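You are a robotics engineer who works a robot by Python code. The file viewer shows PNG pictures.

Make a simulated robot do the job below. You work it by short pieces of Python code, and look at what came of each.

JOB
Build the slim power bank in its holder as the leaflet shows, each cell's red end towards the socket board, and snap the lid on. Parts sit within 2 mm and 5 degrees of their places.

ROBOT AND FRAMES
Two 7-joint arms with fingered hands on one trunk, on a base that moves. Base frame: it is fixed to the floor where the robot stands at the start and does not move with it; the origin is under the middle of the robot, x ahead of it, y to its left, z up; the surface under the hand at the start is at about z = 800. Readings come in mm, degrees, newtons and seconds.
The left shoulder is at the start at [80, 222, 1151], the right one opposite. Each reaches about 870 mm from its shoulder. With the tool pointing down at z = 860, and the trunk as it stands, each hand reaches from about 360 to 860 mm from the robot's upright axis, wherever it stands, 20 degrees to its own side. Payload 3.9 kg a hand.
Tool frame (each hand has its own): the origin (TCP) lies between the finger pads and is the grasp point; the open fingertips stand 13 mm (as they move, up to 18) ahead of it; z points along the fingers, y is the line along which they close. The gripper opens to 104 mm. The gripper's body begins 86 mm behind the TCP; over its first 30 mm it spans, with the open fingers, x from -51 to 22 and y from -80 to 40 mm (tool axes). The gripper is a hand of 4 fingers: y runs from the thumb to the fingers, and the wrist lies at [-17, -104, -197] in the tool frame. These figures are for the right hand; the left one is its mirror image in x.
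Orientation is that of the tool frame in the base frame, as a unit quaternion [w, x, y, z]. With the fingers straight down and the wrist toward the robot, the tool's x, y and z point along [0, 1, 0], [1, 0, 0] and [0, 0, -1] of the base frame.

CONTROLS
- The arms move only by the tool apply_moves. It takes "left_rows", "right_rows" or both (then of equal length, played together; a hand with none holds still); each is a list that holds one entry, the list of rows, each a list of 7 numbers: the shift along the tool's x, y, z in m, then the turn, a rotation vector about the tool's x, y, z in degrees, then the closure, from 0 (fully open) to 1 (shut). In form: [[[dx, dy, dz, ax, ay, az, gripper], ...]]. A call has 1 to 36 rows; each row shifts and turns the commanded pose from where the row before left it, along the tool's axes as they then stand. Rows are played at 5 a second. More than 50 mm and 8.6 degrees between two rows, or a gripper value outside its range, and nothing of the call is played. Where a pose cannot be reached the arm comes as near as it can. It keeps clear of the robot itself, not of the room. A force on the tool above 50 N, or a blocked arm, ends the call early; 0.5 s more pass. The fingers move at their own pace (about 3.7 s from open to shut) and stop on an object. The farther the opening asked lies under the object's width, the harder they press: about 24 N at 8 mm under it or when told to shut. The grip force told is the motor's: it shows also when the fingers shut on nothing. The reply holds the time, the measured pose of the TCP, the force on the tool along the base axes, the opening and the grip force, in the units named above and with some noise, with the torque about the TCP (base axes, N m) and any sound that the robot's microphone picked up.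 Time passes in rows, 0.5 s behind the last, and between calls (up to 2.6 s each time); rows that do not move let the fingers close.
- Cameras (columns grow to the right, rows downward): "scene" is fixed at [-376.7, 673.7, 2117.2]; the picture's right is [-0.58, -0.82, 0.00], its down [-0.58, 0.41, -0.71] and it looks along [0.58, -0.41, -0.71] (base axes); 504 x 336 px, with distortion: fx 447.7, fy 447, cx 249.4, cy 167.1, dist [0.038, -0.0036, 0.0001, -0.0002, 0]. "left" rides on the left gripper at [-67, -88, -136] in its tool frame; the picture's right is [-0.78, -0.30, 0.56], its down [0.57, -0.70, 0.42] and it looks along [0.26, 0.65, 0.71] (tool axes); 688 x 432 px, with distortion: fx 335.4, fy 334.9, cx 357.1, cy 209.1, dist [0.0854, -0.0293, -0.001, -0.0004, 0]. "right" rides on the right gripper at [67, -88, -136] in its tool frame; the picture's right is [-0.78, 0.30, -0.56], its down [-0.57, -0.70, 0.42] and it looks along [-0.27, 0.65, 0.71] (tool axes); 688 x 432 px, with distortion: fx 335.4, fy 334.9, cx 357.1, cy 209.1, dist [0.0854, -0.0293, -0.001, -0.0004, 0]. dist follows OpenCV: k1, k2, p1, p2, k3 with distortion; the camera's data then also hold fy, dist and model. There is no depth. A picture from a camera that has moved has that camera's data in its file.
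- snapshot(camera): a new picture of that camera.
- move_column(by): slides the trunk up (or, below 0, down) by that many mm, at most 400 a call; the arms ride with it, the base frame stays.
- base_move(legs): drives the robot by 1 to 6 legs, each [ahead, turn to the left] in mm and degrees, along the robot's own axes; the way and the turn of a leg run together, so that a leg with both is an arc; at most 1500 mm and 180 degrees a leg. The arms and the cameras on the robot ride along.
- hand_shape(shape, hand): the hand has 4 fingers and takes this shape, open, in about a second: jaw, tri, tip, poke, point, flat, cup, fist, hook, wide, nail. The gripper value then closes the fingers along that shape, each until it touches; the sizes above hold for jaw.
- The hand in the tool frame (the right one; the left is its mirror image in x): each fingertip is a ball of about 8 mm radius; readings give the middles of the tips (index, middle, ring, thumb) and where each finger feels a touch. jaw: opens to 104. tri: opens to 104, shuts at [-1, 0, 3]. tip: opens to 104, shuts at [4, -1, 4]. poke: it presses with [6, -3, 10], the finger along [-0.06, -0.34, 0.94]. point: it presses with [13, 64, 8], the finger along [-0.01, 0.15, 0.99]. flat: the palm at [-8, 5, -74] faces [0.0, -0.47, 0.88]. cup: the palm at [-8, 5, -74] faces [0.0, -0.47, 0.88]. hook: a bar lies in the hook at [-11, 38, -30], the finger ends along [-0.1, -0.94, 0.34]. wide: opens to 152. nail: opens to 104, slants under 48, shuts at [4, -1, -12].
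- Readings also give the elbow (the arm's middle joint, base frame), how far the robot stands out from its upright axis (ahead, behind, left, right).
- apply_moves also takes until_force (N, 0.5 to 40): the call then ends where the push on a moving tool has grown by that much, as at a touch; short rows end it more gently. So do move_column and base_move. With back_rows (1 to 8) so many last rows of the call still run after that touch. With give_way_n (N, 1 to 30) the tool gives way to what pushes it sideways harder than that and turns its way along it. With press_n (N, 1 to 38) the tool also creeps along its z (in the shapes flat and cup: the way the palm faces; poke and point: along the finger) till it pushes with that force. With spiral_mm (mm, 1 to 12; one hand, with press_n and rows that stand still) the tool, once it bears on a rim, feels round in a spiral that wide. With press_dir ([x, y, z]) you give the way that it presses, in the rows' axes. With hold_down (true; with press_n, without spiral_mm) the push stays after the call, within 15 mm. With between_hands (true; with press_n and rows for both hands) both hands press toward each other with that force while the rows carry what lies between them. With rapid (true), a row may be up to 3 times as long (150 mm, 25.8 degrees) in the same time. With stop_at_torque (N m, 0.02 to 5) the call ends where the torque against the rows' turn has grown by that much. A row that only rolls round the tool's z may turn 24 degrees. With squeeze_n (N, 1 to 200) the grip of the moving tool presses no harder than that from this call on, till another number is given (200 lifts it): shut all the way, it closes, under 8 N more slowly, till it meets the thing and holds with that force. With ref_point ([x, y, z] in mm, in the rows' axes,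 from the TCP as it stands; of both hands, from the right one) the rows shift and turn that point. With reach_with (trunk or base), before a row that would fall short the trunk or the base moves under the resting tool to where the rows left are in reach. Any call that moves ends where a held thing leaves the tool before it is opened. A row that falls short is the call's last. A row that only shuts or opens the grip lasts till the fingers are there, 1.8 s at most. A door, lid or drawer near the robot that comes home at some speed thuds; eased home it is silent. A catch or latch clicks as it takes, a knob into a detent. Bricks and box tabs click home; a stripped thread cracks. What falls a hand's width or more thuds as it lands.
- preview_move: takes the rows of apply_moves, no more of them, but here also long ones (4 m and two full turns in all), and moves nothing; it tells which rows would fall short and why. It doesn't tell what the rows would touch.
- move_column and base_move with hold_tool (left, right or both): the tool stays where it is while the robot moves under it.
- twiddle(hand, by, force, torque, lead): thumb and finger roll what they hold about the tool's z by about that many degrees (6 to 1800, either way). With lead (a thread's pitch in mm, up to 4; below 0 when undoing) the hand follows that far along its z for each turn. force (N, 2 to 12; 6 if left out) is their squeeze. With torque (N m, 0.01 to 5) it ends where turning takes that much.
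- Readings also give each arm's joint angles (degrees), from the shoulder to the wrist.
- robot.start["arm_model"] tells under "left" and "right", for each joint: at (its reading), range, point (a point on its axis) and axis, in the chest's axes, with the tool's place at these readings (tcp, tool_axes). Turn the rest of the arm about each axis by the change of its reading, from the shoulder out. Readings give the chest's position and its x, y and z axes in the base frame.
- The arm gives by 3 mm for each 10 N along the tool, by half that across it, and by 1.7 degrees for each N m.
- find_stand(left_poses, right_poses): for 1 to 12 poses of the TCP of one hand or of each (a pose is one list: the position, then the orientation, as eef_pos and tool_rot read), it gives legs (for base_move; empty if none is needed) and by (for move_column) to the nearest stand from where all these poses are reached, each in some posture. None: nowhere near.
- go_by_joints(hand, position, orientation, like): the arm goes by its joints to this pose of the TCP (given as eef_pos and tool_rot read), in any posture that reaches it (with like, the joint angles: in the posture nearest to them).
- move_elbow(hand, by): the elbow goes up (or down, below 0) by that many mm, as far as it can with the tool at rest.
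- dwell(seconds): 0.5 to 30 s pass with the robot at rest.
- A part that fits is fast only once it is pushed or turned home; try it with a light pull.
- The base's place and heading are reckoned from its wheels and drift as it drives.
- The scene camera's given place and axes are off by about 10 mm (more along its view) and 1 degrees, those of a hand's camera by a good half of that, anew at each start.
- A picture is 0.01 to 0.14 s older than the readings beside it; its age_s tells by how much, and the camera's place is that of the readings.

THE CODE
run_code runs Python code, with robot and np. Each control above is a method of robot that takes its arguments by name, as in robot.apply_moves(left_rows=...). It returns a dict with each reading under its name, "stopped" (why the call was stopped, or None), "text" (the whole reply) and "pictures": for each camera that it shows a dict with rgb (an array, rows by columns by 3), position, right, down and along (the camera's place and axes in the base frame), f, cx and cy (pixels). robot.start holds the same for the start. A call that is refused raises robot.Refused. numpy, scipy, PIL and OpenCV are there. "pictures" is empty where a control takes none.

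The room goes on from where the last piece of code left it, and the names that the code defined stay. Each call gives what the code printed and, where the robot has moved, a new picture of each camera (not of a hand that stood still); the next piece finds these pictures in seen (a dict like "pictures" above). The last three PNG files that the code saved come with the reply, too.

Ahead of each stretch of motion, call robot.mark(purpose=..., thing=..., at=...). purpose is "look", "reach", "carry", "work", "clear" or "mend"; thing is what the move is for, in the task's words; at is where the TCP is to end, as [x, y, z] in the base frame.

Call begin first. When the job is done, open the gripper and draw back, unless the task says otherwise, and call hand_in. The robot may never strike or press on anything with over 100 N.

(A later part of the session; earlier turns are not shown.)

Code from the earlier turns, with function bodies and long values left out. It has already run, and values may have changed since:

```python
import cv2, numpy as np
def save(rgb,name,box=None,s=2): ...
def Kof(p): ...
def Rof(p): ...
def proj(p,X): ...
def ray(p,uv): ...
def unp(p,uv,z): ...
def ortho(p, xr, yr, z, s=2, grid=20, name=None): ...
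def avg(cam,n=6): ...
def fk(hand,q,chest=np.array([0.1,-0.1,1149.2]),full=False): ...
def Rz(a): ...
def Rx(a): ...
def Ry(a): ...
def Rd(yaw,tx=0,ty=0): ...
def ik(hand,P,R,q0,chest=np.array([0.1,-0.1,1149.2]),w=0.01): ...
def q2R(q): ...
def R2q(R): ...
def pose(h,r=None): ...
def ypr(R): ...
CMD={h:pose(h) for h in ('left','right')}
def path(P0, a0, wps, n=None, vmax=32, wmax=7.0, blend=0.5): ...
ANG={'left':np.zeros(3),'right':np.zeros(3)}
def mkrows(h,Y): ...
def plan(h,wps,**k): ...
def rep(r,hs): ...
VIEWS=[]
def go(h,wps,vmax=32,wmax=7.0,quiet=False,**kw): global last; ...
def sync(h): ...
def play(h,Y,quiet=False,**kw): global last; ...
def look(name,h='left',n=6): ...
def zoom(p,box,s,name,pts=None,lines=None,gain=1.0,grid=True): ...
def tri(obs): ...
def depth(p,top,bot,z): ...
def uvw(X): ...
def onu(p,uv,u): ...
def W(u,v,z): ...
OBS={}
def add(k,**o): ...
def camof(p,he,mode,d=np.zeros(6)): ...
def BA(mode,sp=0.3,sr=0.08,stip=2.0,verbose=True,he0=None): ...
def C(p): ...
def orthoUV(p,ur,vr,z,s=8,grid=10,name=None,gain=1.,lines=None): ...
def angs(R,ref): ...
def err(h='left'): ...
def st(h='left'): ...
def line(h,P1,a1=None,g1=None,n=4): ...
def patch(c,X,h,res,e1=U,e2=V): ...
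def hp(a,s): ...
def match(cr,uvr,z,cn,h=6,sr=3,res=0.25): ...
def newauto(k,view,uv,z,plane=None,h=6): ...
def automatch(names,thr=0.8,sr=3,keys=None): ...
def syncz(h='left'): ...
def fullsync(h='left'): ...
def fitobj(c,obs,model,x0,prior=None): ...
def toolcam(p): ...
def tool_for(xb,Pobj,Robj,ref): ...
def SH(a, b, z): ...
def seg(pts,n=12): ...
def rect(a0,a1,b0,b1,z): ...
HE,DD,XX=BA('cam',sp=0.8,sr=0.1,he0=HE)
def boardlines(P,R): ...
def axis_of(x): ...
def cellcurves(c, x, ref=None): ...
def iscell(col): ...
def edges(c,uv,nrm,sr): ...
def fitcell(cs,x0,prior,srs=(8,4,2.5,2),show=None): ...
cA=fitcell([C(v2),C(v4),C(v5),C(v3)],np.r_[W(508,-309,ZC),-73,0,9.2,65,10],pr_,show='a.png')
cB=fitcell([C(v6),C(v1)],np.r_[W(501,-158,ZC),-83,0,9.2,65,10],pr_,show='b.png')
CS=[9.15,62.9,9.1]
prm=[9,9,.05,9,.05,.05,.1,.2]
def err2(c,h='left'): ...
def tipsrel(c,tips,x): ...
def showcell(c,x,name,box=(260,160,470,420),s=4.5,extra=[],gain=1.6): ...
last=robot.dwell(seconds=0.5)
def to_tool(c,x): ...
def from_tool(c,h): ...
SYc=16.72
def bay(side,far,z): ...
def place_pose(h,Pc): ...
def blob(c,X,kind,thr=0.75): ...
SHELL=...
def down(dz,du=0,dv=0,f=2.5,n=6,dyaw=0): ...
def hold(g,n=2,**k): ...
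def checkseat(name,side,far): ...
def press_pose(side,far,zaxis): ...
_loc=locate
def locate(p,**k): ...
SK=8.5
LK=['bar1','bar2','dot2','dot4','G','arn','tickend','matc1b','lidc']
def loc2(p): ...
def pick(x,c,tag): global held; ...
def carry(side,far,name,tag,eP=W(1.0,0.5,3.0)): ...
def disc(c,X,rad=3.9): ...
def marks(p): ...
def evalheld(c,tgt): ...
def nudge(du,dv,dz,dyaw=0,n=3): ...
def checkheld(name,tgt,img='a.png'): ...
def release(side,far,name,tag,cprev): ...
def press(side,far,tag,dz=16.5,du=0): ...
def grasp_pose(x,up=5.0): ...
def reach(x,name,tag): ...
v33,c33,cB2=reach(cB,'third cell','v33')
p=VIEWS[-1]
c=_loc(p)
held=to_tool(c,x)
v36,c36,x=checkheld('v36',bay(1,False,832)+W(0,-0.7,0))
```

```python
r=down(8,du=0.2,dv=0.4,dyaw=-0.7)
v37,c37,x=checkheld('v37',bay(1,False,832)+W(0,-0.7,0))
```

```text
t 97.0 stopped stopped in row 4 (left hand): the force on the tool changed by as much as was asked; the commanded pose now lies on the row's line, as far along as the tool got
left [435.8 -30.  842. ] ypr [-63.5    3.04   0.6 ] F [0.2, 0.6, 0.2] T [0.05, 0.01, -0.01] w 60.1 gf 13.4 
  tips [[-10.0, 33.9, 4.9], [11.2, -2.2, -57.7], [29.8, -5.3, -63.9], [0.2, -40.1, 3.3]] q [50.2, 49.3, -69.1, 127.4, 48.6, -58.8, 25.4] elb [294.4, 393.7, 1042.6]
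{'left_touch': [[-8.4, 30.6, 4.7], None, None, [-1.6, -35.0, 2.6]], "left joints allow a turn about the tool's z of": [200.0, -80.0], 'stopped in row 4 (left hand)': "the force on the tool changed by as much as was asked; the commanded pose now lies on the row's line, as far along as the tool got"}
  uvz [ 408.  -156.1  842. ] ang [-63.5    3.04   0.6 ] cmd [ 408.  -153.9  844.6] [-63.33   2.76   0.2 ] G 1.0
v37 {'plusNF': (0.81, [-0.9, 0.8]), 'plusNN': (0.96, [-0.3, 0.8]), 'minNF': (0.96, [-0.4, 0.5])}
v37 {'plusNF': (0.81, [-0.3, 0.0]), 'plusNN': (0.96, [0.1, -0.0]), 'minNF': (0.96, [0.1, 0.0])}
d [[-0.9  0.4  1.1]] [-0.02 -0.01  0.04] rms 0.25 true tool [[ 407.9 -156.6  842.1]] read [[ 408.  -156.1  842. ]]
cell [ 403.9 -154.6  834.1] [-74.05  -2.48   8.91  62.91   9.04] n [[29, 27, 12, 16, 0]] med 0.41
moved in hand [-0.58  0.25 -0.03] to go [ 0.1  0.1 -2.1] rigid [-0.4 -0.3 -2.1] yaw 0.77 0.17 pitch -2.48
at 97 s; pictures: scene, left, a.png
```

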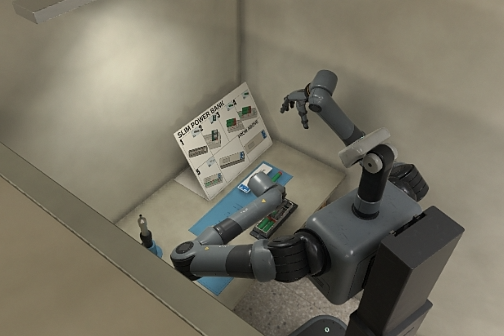

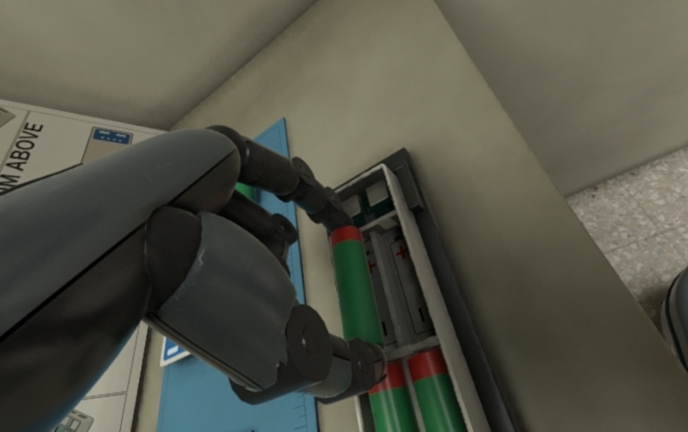

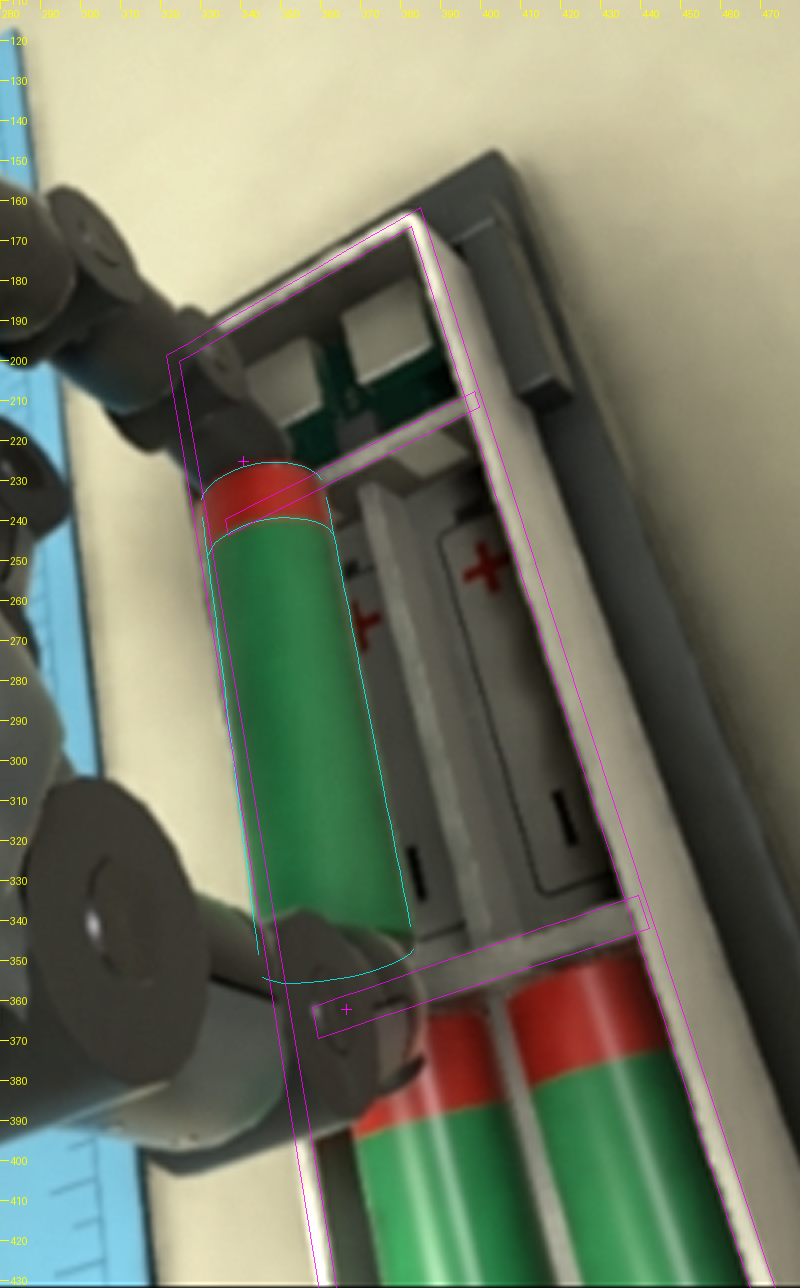

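```python
v38,c38,x=release(1,False,'third cell','v38',c37)
```

```text
t 98.3 stopped None
left [436.  -30.2 841.8] ypr [-63.39   2.95   0.46] F [-0.8, 0.3, 0.4] T [-0.01, 0.01, 0.01] w 72.1 gf 0.0 
  tips [[-10.5, 41.9, 4.8], [11.1, -2.1, -50.7], [29.8, -6.0, -58.6], [0.2, -44.7, 3.1]] q [50.1, 49.3, -69.1, 127.4, 48.6, -58.7, 25.4] elb [294.4, 393.7, 1042.6]
{'left_mean force': [0.01, 0.01, 0.0], 'right_mean force': [-0.17, 0.05, -0.06], "left joints allow a turn about the tool's z of": [200.0, -80.0]}
  uvz [ 408.1 -156.4  841.8] ang [-63.39   2.95   0.46] cmd [ 408.  -153.9  844.6] [-63.33   2.76   0.2 ] G 0.32
v38a {'plusNN': (0.96, [-0.0, 0.2])}
d [[-0.6 -0.3 -0.1]] [-0.  0. -0.] rms 0.01 true tool [[ 408.4 -157.5  840.7]] read [[ 408.1 -156.4  841.8]]
cell [ 403.5 -154.2  827.6] [-72.36  -4.34   9.35  62.9    9.05] n [[29, 27, 10, 16, 0]] med 0.22
at 98 s; pictures: scene, left, a.png
```

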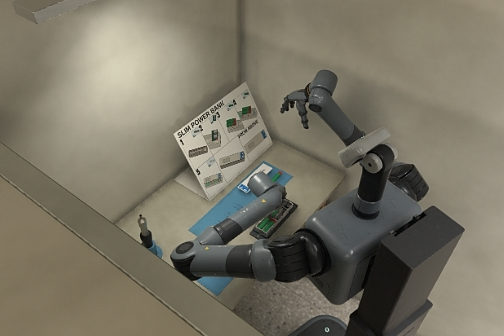

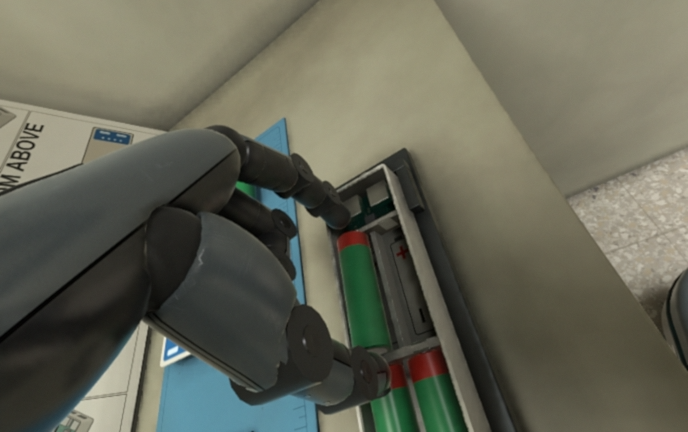

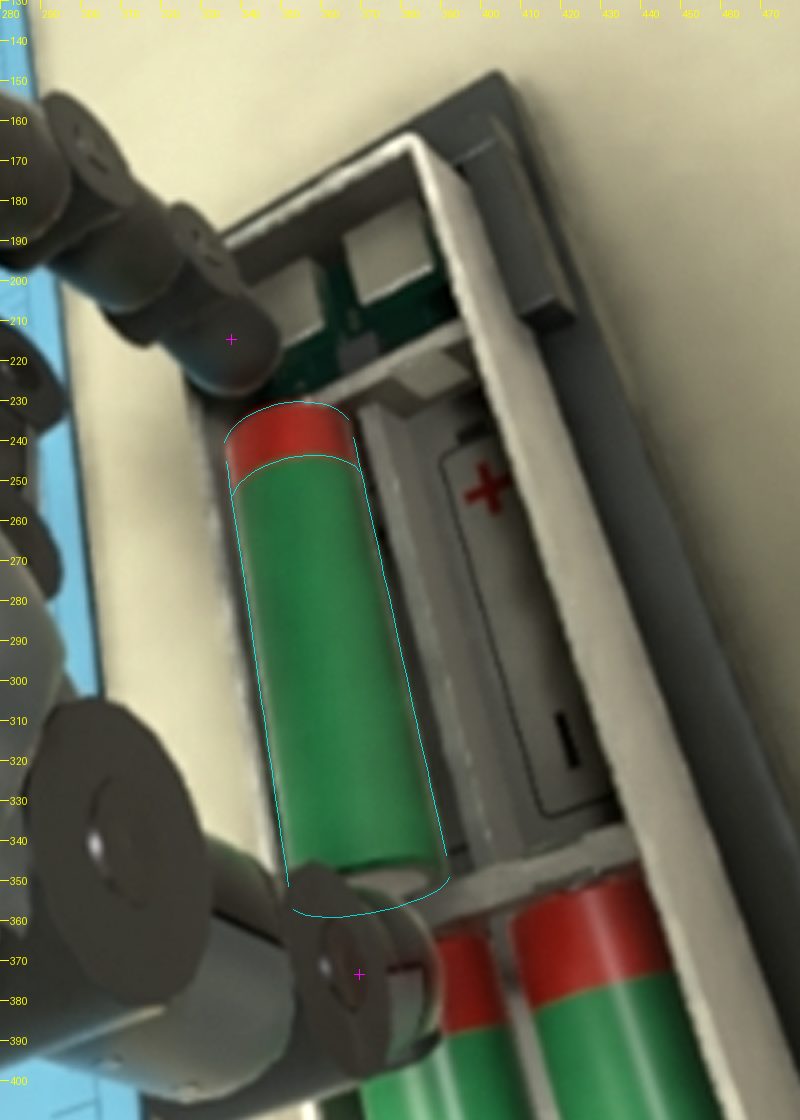

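```python
def topress(side,far,name,tag,x,eP):
    Pq,aq=press_pose(side,far,832.5); aq=aq+[0,0,0.1]
    robot.mark(purpose='work',thing=name,at=[float(v) for v in (Pq-[0,0,11]).round(0)])
    P0_=CMD['left'][0]
    go('left',[(P0_+[0,0,15],ANG['left'],0.32,2),(Pq+eP,aq,0.77)]); st()
    p=look(tag); DD[p['name']]=np.r_[(p['tool'][0]-W(0.5,-0.5,0.3)-C(p)['T'][0])*0.6,0,0,0]; c=_loc(p,sp=1.3)
    x=fitcell([c],np.r_[bay(side,far,827.8)+W(0,-.3,0),SYc-90,0,CS],[.4,.4,3,.5,3,.2,.05,.1],srs=(5,3,2)); print(tipsrel(c,p['tips'][[0,3]],x))
    showcell(c,x,'b.png',box=(280,130,480,410),s=4); return p,c,x
v39,c39,x=topress(1,False,'third cell','v39',x,W(0,2.2,2.8))
```

```text
t 101.2 stopped None
left [436.7 -27.5 853.5] ypr [-61.4   -1.72   0.27] F [0.1, 0.0, 0.7] T [-0.03, -0.05, -0.01] w 25.5 gf 0.1 
  tips [[-7.8, 14.9, 2.9], [10.8, -3.3, -47.5], [29.8, -6.9, -54.7], [-0.3, -20.5, 1.2]] q [46.7, 52.1, -67.1, 130.5, 44.7, -55.6, 27.7] elb [276.9, 404.7, 1036.2]
{"left joints allow a turn about the tool's z of": [210.0, -80.0]}
  uvz [ 409.6 -154.   853.5] ang [-61.4   -1.72   0.27] cmd [ 408.  -151.5  855.7] [-61.28  -2.     0.1 ] G 0.7700000000000002
v39 {'plusNN': (0.94, [0.4, 0.2])}
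d [[-0.   0.5 -0.3]] [ 0.  0. -0.] rms 0.01 true tool [[ 408.7 -154.4  852.8]] read [[ 409.6 -154.   853.5]]
cell [ 404.  -154.6  826.7] [-72.64  -3.54   9.36  62.89   9.09] n [[29, 17, 8, 12, 2]] med 0.24
[[ 14.6   0.   24.6]
 [-21.6   0.4  23.1]]
at 101 s; pictures: scene, left, b.png
```

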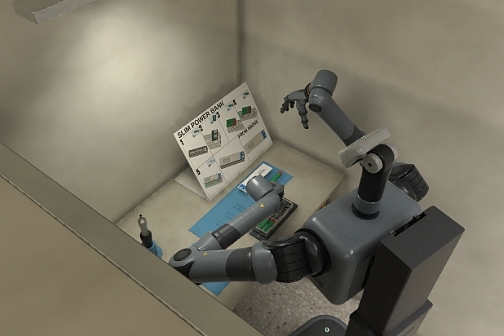

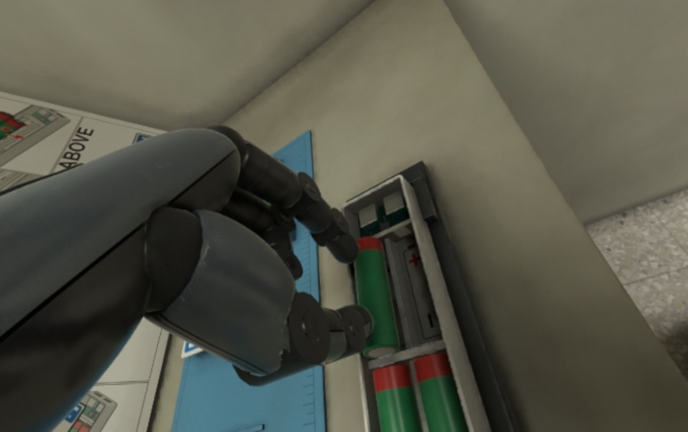

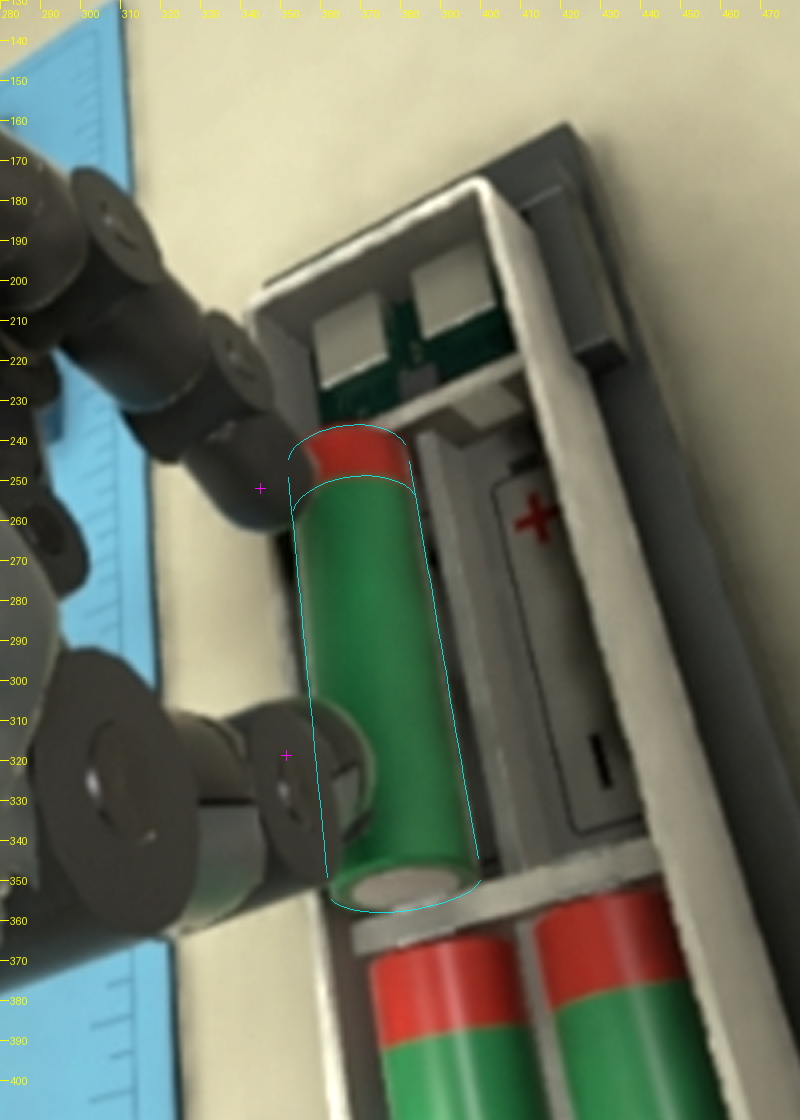

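```python
press(1,False,'v40',dz=17.2)
```

```text
t 103.3 stopped None
left [436.6 -27.9 843.6] ypr [-61.41  -1.89   0.46] F [-1.2, 2.7, 13.6] T [0.27, 0.12, -0.01] w 24.8 gf 0.1 
  tips [[-7.9, 18.7, 4.7], [10.6, -3.6, -46.6], [30.2, -6.9, -54.4], [0.1, -21.2, 3.4]] q [45.7, 51.6, -67.9, 129.6, 43.0, -54.6, 27.3] elb [273.7, 406.3, 1033.6]
{'left_touch': [[-8.6, 20.0, 13.2], None, None, [0.9, -24.6, 12.1]], "left joints allow a turn about the tool's z of": [210.0, -80.0], 'heard': 'snap'}
  uvz [ 409.4 -154.3  843.6] ang [-61.41  -1.89   0.46] cmd [ 408.  -151.5  838.5] [-61.28  -2.     0.1 ] G 0.7700000000000002
v40 {'plusNN': (0.92, [0.6, 0.1])}
v40 {'plusNN': (0.92, [0.0, -0.0])}
d [[-1.4  0.4 -0.8]] [ 0.    0.01 -0.01] rms 0.0 true tool [[ 408.  -153.4  843.4]] read [[ 409.4 -154.3  843.6]]
cell [ 403.6 -154.5  821.1] [-73.17   0.52   8.66  62.9    9.06] n [[29, 14, 6, 11, 4]] med 0.21
at 103 s; pictures: scene, left, a.png
```

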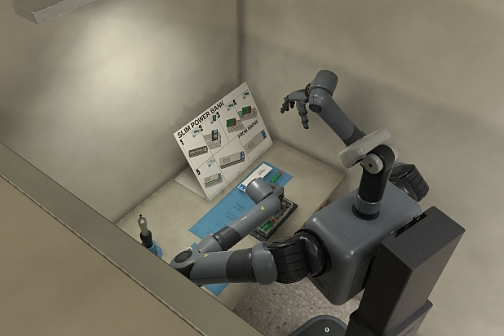

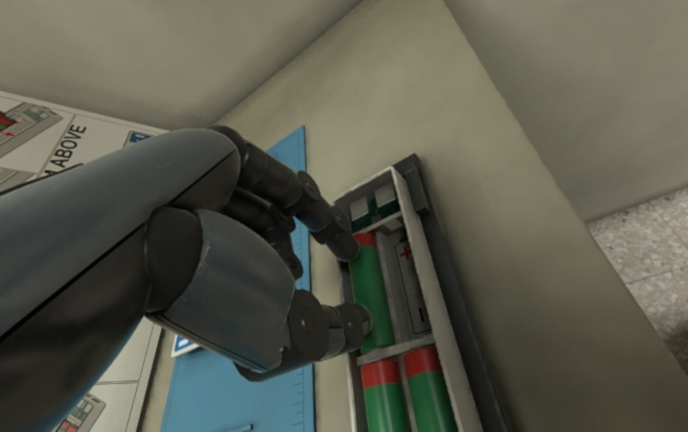

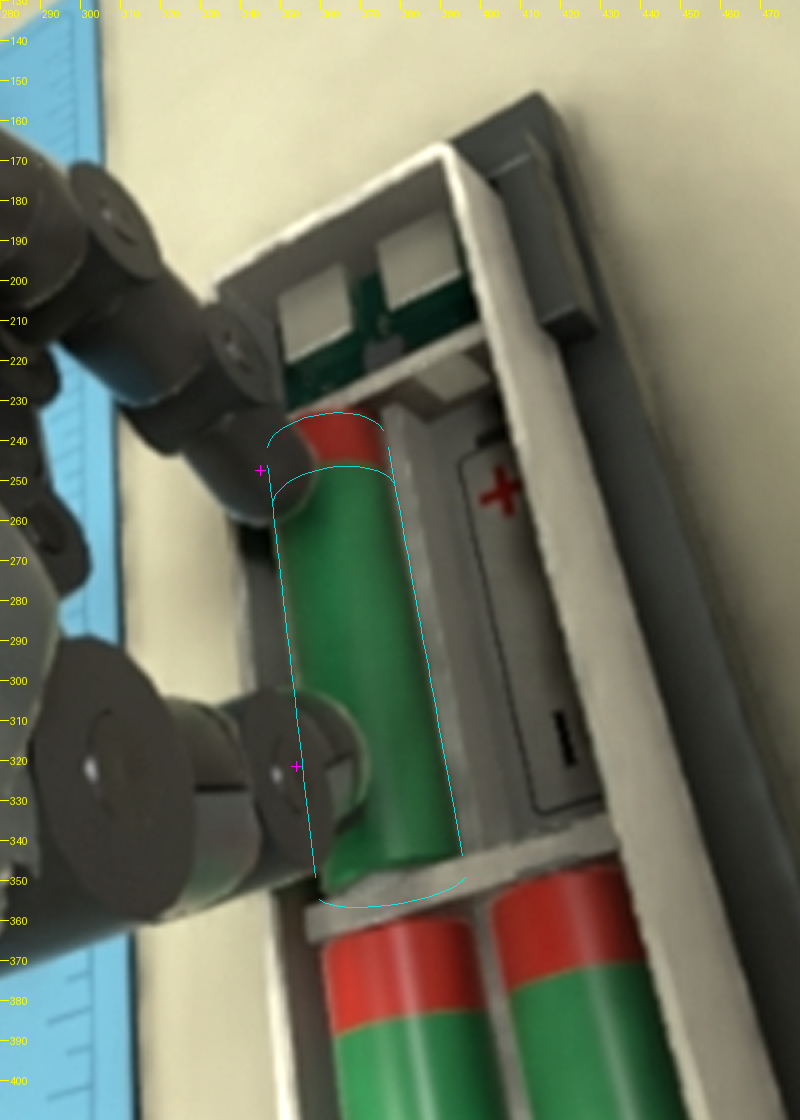

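```python
def loc2(p):
    DD[p['name']]=np.r_[(p['tool'][0]-W(1.0,-0.8,0.3)-C(p)['T'][0])*0.5,0,0,0]
    automatch([p['name']],sr=4,thr=0.8,keys=LK+['matc2']); marks(p)
    n=sum(p['name'] in OBS[k] for k in OBS if k in XX)
    return _loc(p,sp=0.7) if n>=2 else C(p)
v41,c41,cA2=reach(cA,'fourth cell','v41')
if not last['stopped'] and np.linalg.norm(cA2[:3]-cA[:3])<4 and 75<last['left_width']<83: x=pick(cA2,c41,'v42')
```

```text
t 106.1 stopped None
left [ 583.9 -146.7  853.8] ypr [-63.18   0.28  -0.17] F [0.4, 1.0, -0.6] T [0.01, 0.01, 0.02] w 80.0 gf 0.0 
  tips [[-11.4, 46.0, 3.2], [10.6, -3.6, -46.6], [30.2, -6.9, -54.4], [0.2, -49.0, 3.3]] q [66.0, 22.2, -67.3, 84.4, 62.7, -53.5, 10.2] elb [356.4, 246.5, 1056.9]
{"left joints allow a turn about the tool's z of": [60.0, -80.0]}
  uvz [ 515.5 -311.   853.8] ang [-63.18   0.28  -0.17] cmd [ 513.3 -307.3  856.6] [-63.18   0.     0.  ] G 0.24000000000000005
v41 ['tickend 0.89 [ 0.5 -1.1]', 'lidc 0.98 [ 0.9 -1. ]']
v41 {}
v41 {}
v41 {}
d [[-0.5  1.  -1.1]] [ 0.02  0.01 -0.01] rms 0.04 true tool [[ 514.1 -309.7  853.6]] read [[ 515.5 -311.   853.8]]
cell [ 507.6 -307.6  811.7] [-7.136e+01 -2.000e-02  9.040e+00  6.281e+01  9.050e+00] n [[29, 29, 10, 16, 5]] med 0.29
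[[ 512.4 -307.9  820.6]] [-62.85776488   0.           0.        ] [[-0.8  2.4  3. ]] [ 0.03490616 -0.13477639  0.18709913]
v42a ['tickend 0.93 [-0.   1.3]']
v42a {}
cell [ 507.6 -306.4  811.7] [-7.145e+01 -2.000e-02  9.060e+00  6.285e+01  9.150e+00] n [[29, 29, 11, 16, 2]] med 0.27
[[ 38.3   0.7   3.7]
 [-36.7  -0.7   5.4]]
corr [[-0.2 -0.2  0.4]]
t 109.7 stopped None
left [ 580.  -143.5  820.7] ypr [-62.82   0.12   0.5 ] F [-0.9, -0.8, 0.6] T [-0.01, -0.02, -0.02] w 61.2 gf 14.1 
  tips [[-9.5, 35.1, 5.0], [10.3, -2.7, -53.6], [29.5, -7.4, -60.6], [0.7, -39.6, 3.1]] q [64.1, 21.7, -70.3, 83.1, 60.0, -49.8, 11.3] elb [354.0, 247.5, 1044.3]
{'left_mean force': [-0.39, 0.07, 0.26], 'left_touch': [[-9.0, 30.4, 3.9], None, None, [0.5, -33.9, 2.6]], 'right_mean force': [0.1, 0.39, -0.3], "left joints allow a turn about the tool's z of": [50.0, -110.0]}
  uvz [ 512.7 -306.8  820.7] ang [-62.82   0.12   0.5 ] cmd [ 511.4 -305.7  824. ] [-62.82  -0.13   0.19] G 1.0
v42b ['tickend 0.92 [0.1 1.2]']
v42b {}
cell [ 508.4 -304.1  811.7] [-7.272e+01 -2.000e-02  9.150e+00  6.286e+01  9.030e+00] n [[29, 26, 10, 16, 2]] med 0.24
[[ 38.4   1.    3.2]
 [-36.9  -1.9   5.3]]
[[ 33.7   0.7   4.3]
 [-31.3  -1.1   5.8]]
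(array([-3.84403683, -2.88447981,  8.31738406]), array([-0.17396092,  0.9847484 , -0.00286213]))
at 110 s; pictures: scene, left, b.png, a.png
```

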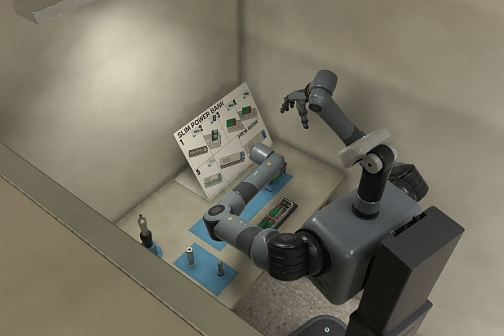

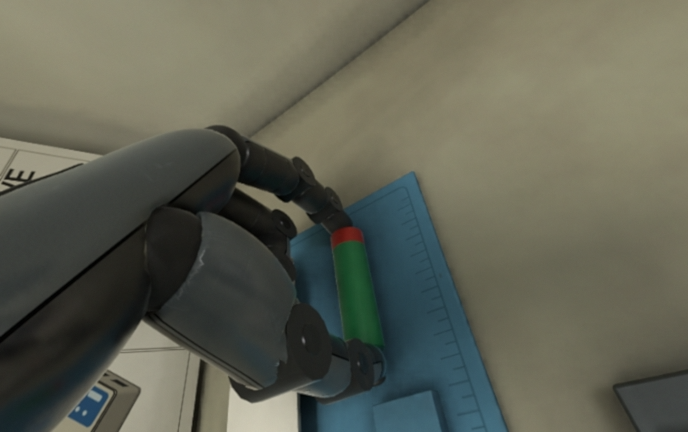

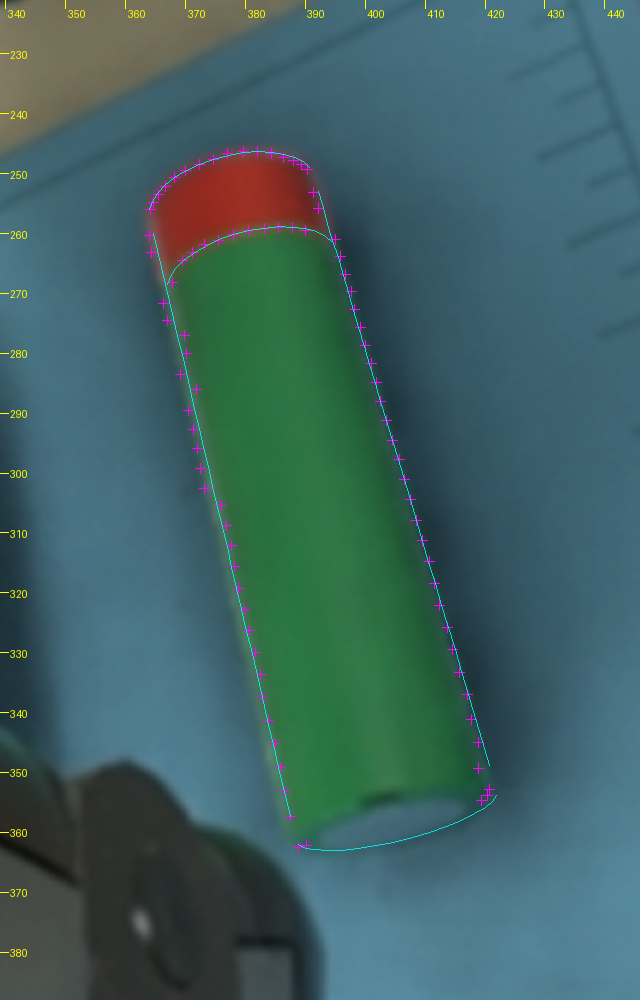

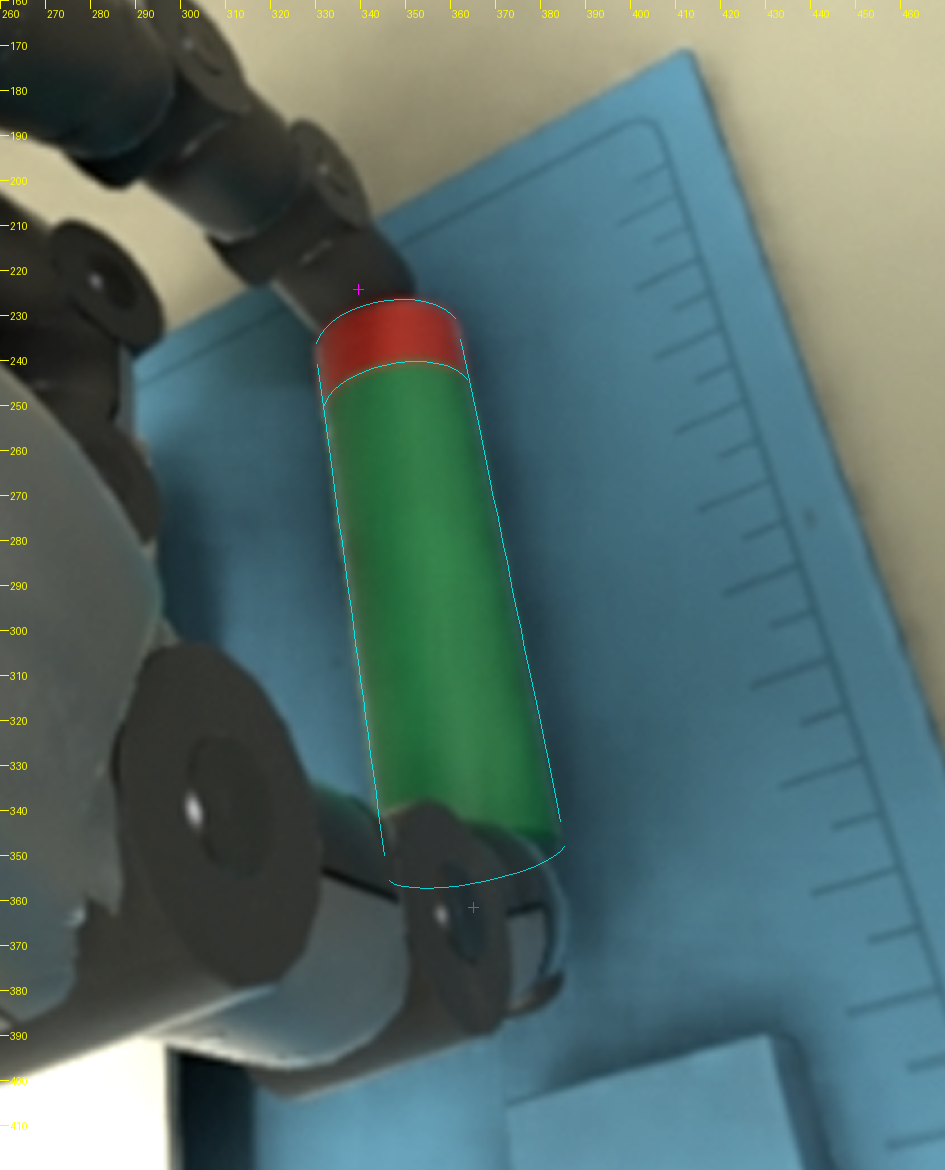

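```python
tgt=bay(-1,False,841.5)+W(0,-0.7,0)
_,ap=place_pose(held,tgt); ap=ap+[0,2.3,0]; Pp=tgt-Rd(*ap)@(held[0]+[-0.6,0.25,0]); eP=W(-0.2,2.2,2.8)
robot.mark(purpose='carry',thing='fourth cell',at=[float(v) for v in (Pp-[0,0,8]).round(0)])
P0_=CMD['left'][0]
r=go('left',[(P0_+[0,0,42],ANG['left'],1,3),(Pp+eP+[0,0,18],ap,1),(Pp+eP,ap,1,2)]); st()
v43,c43,x=checkheld('v43',bay(-1,False,832)+W(0,-0.7,0))
zoom(c43,(310,160,450,410),5,'b.png',gain=1.8,lines=[proj(c43,L) for L in SHELL],pts=proj(c43,[XX[k] for k in ['plusNN','minNN','plateB']]))
```

```text
t 113.0 stopped None
left [417.  -36.2 850.4] ypr [-6.329e+01  2.700e+00  5.000e-02] F [-0.1, 0.3, 0.2] T [-0.01, 0.0, 0.01] w 61.4 gf 13.6 
  tips [[-9.5, 35.1, 5.0], [11.3, -2.4, -57.9], [29.8, -5.6, -63.5], [0.1, -39.9, 2.6]] q [49.6, 49.4, -69.2, 131.0, 46.8, -60.6, 28.4] elb [287.6, 392.1, 1040.5]
{'left_touch': [[-8.6, 30.3, 4.3], None, None, [-1.2, -34.6, 2.7]], "left joints allow a turn about the tool's z of": [210.0, -80.0]}
  uvz [ 388.2 -156.5  850.4] ang [-6.329e+01  2.700e+00  5.000e-02] cmd [ 386.4 -154.4  852.5] [-63.26   2.47   0.  ] G 1.0
v43 {'plusNN': (0.86, [0.7, -0.2]), 'minNN': (0.91, [0.3, -0.5])}
v43 {'plusNN': (0.86, [0.2, 0.0]), 'minNN': (0.91, [-0.1, -0.0])}
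d [[-1.4  1.2  0.2]] [ 0.02  0.01 -0.04] rms 0.2 true tool [[ 387.1 -156.2  850.6]] read [[ 388.2 -156.5  850.4]]
cell [ 382.1 -153.8  842.3] [-72.81  -2.33   8.93  62.9    9.11] n [[29, 9, 12, 16, 1]] med 0.28
moved in hand [-0.7   0.1   0.14] to go [ -0.3  -0.7 -10.3] rigid [ -1.   -0.9 -10.4] yaw -0.47 -0.01 pitch -2.33
at 113 s; pictures: scene, left, a.png, b.png
```

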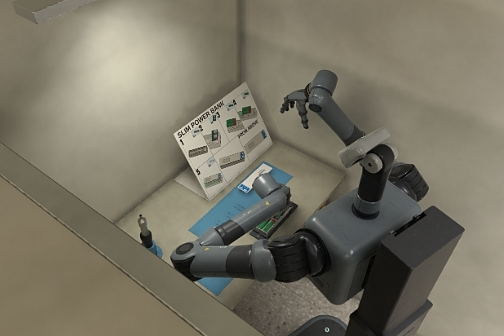

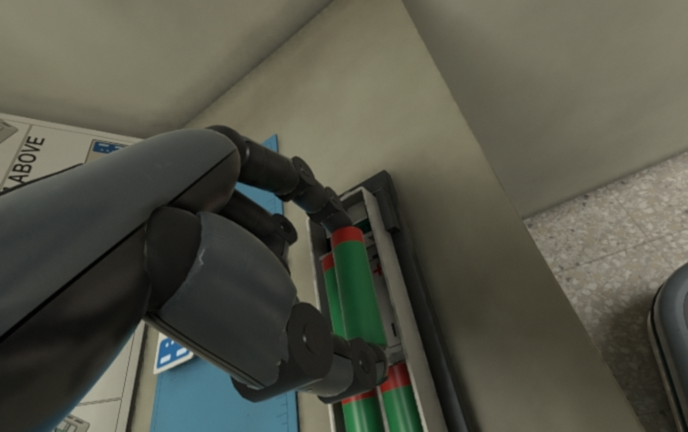

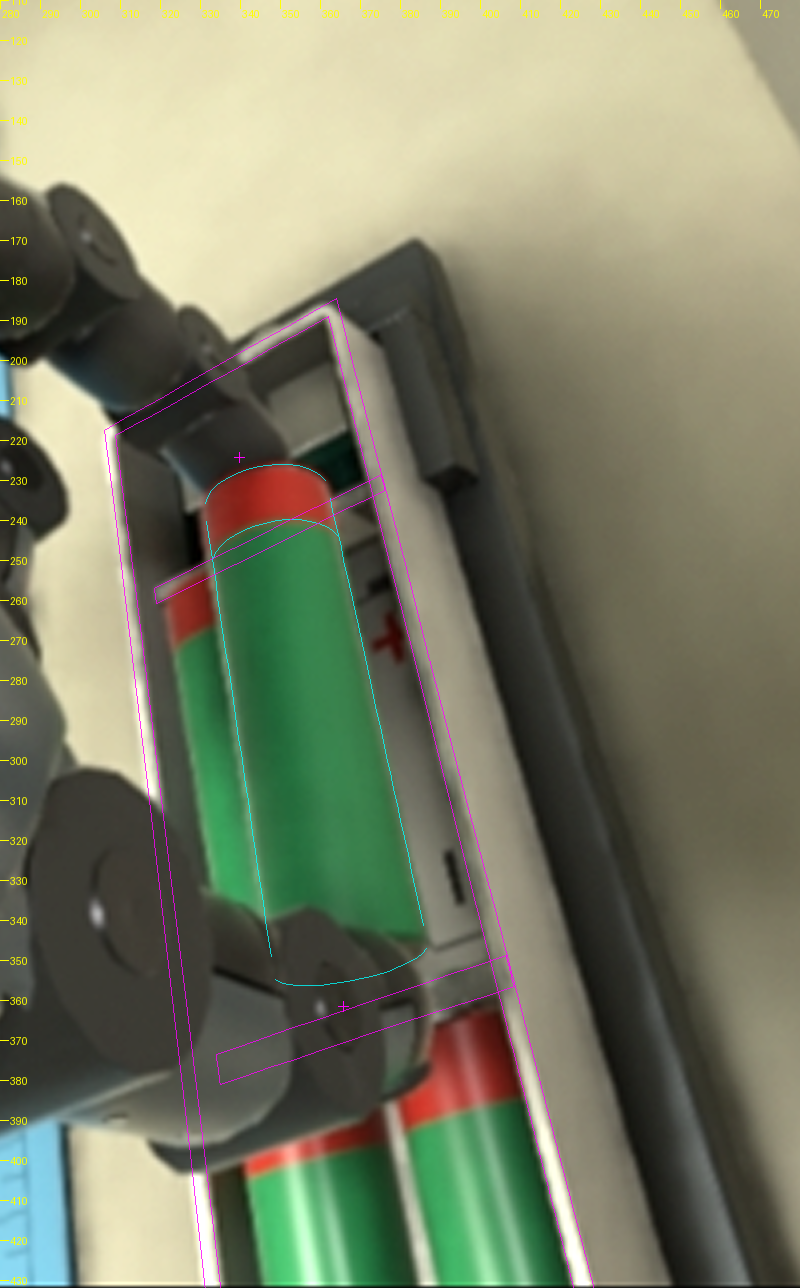

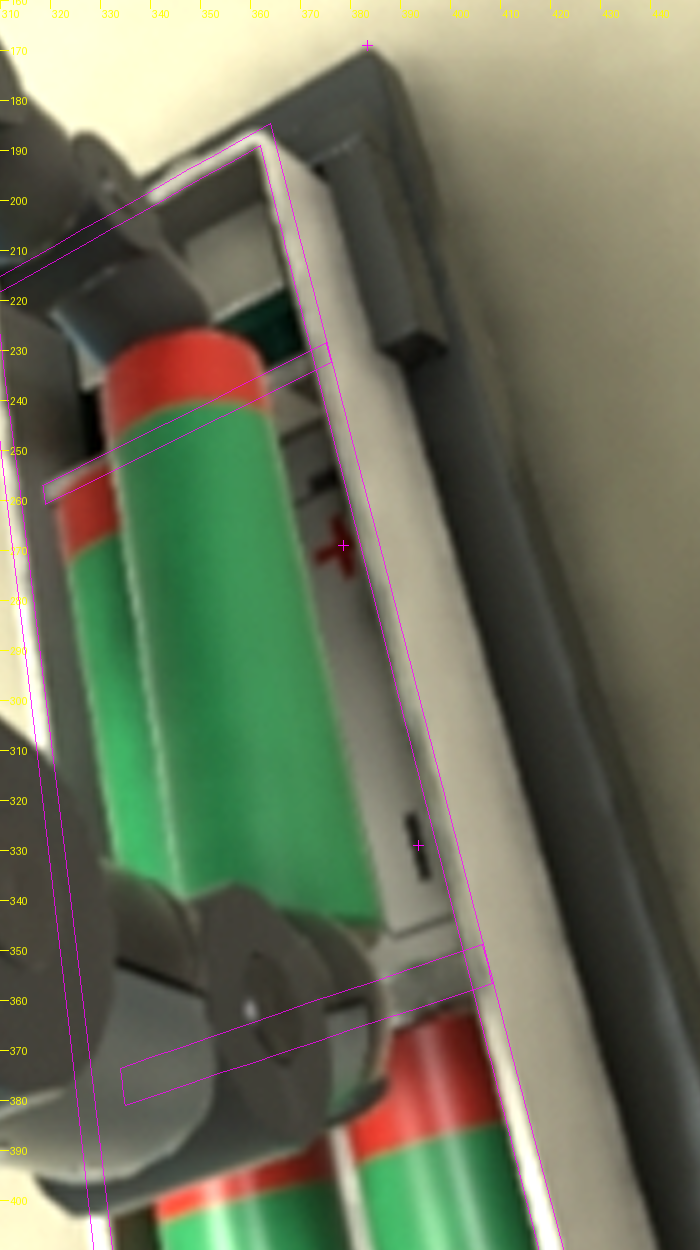

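```python
r=down(13,du=-0.4,dv=-0.5,n=8)
v44,c44,x=checkheld('v44',bay(-1,False,832)+W(0,-0.7,0))
```

```text
t 115.1 stopped stopped in row 8 (left hand): the force on the tool changed by as much as was asked; the commanded pose now lies on the row's line, as far along as the tool got
left [418.  -36.3 840.8] ypr [-63.29   2.81   0.08] F [-0.8, 0.1, 0.4] T [0.02, 0.04, 0.01] w 61.4 gf 14.1 
  tips [[-9.5, 35.1, 5.0], [11.3, -2.4, -57.9], [29.8, -5.6, -63.5], [0.1, -39.9, 2.6]] q [48.8, 48.8, -70.1, 130.0, 45.4, -59.9, 28.2] elb [288.8, 389.7, 1033.2]
{'left_touch': [[-8.6, 29.7, 3.4], None, None, [-1.3, -35.1, 3.9]], "left joints allow a turn about the tool's z of": [210.0, -80.0], 'stopped in row 8 (left hand)': "the force on the tool changed by as much as was asked; the commanded pose now lies on the row's line, as far along as the tool got"}
  uvz [ 389.1 -156.9  840.8] ang [-63.29   2.81   0.08] cmd [ 386.  -154.9  842.9] [-63.26   2.47   0.  ] G 1.0
v44 {'minNN': (0.77, [0.8, -0.6])}
d [[-0.2  0.8 -0.3]] [ 0.  0. -0.] rms 0.01 true tool [[ 387.3 -156.3  840.6]] read [[ 389.1 -156.9  840.8]]
cell [ 382.  -153.9  832.2] [-72.62  -1.19   8.77  62.9    9.08] n [[29, 11, 13, 16, 1]] med 0.27
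moved in hand [-1.01 -0.01  0.29] to go [-0.2 -0.6 -0.2] rigid [-1.2 -0.7 -0.5] yaw -0.66 -0.08 pitch -1.19
at 115 s; pictures: scene, left, a.png
```

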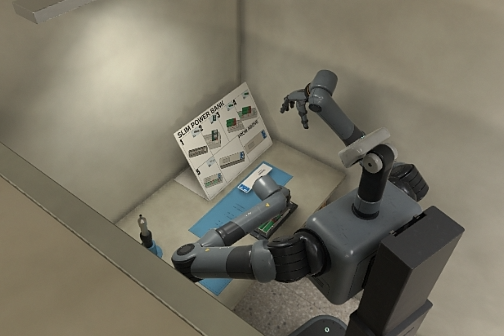

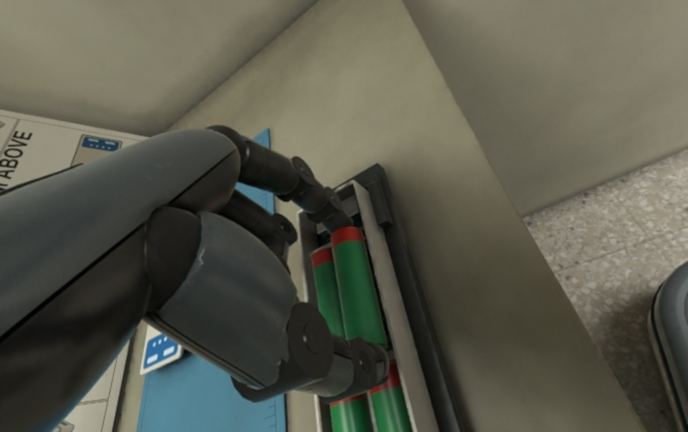

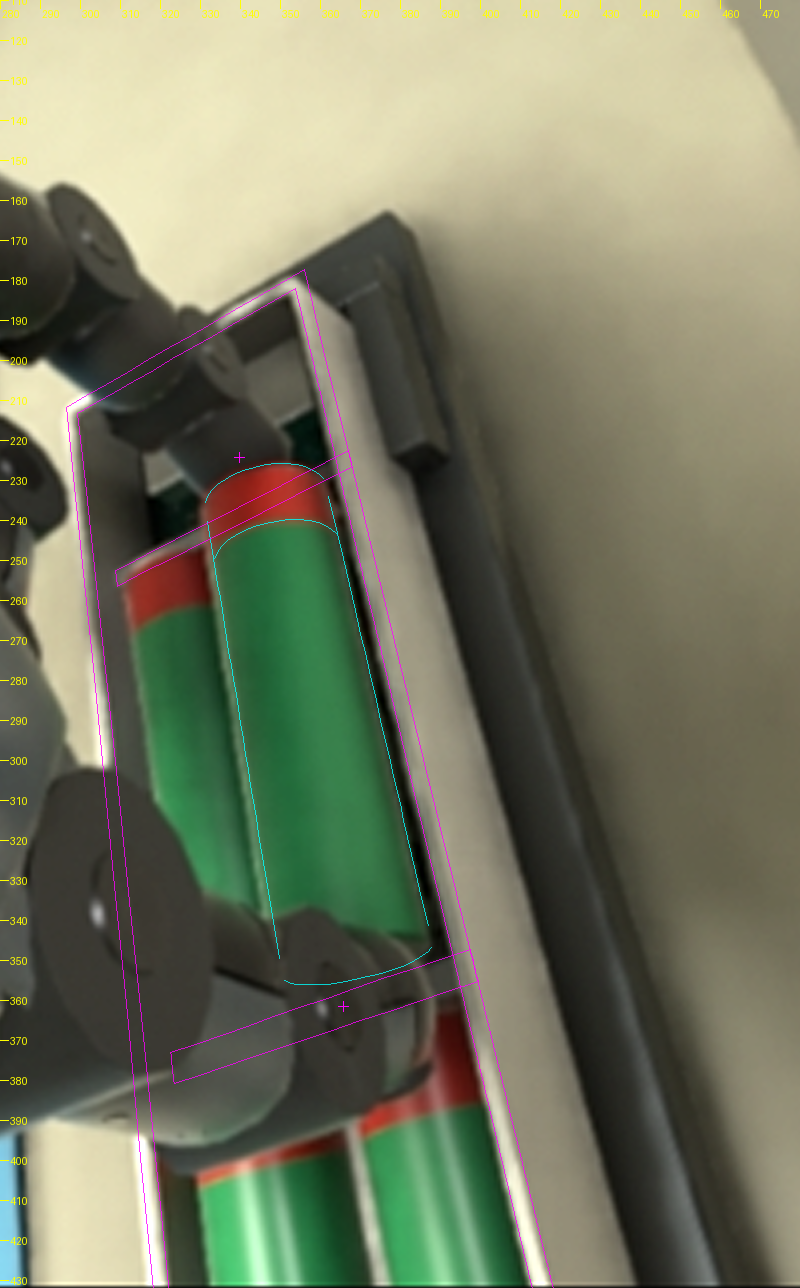

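```python
Y=line('left',CMD['left'][0]+W(0,-0.5,0),n=1); Y=np.r_[Y,Y,Y]; Y[2,6]=0.32
r=play('left',Y); st()
p=look('v45'); DD['v45']=np.r_[c44['T'][0]+W(0,-0.4,0)-C(p)['T'][0],0,0,0]; c=_loc(p,sp=1.3)
x=fitcell([c],np.r_[bay(-1,False,827.8)+W(0,-.3,0),SYc-90,0,CS],[.4,.4,3,.5,3,.2,.05,.1],srs=(5,3,2)); showcell(c,x,'a.png',box=(280,150,440,410),s=4.5,extra=[proj(c,L) for L in SHELL])
if abs(x[2]-827)<2.5 and abs(x[4])<5: v46,c46,x=topress(-1,False,'fourth cell','v46',x,W(-0.6,1.6,2.4))
```

```text
t 116.8 stopped None
left [418.  -36.2 840.7] ypr [-6.329e+01  2.700e+00  5.000e-02] F [0.4, -0.4, 1.0] T [0.0, 0.01, 0.03] w 72.5 gf 0.1 
  tips [[-11.7, 42.7, 4.5], [11.6, -5.1, -49.3], [29.6, -7.5, -58.0], [0.6, -44.2, 3.3]] q [48.7, 48.9, -70.1, 130.0, 45.3, -59.8, 28.2] elb [288.8, 389.7, 1033.2]
{'left_mean force': [0.25, -0.13, 0.28], 'right_mean force': [-0.1, -0.01, -0.27], "left joints allow a turn about the tool's z of": [210.0, -80.0]}
  uvz [ 389.2 -156.8  840.7] ang [-6.329e+01  2.700e+00  5.000e-02] cmd [ 386.  -155.4  842.9] [-63.26   2.47   0.  ] G 0.32
v45 {}
no marks
cell [ 381.9 -154.3  828.3] [-73.16  -0.13   8.68  62.9    9.09] n [[29, 6, 13, 16, 1]] med 0.17
t 119.7 stopped None
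left [415.5 -35.5 853.7] ypr [-6.14e+01 -1.53e+00 -3.00e-02] F [0.2, 0.5, 0.1] T [-0.01, -0.05, 0.02] w 25.3 gf 0.0 
  tips [[-7.1, 17.9, 4.5], [11.2, -3.2, -44.6], [29.8, -6.8, -53.5], [-0.7, -23.4, 2.4]] q [45.5, 51.3, -68.3, 133.4, 40.9, -57.4, 30.8] elb [276.1, 405.9, 1033.0]
{"left joints allow a turn about the tool's z of": [210.0, -80.0]}
  uvz [ 387.  -155.4  853.7] ang [-6.14e+01 -1.53e+00 -3.00e-02] cmd [ 385.2 -152.   855.3] [-61.28  -2.     0.1 ] G 0.7700000000000002
v46 {}
no marks
cell [ 382.4 -152.8  830.7] [-73.05  -0.49   8.89  62.92   8.99] n [[29, 7, 6, 10, 3]] med 0.27
[[ 20.9   1.   19. ]
 [-20.8  -1.1  19.5]]
at 120 s; pictures: scene, left, a.png, b.png
```

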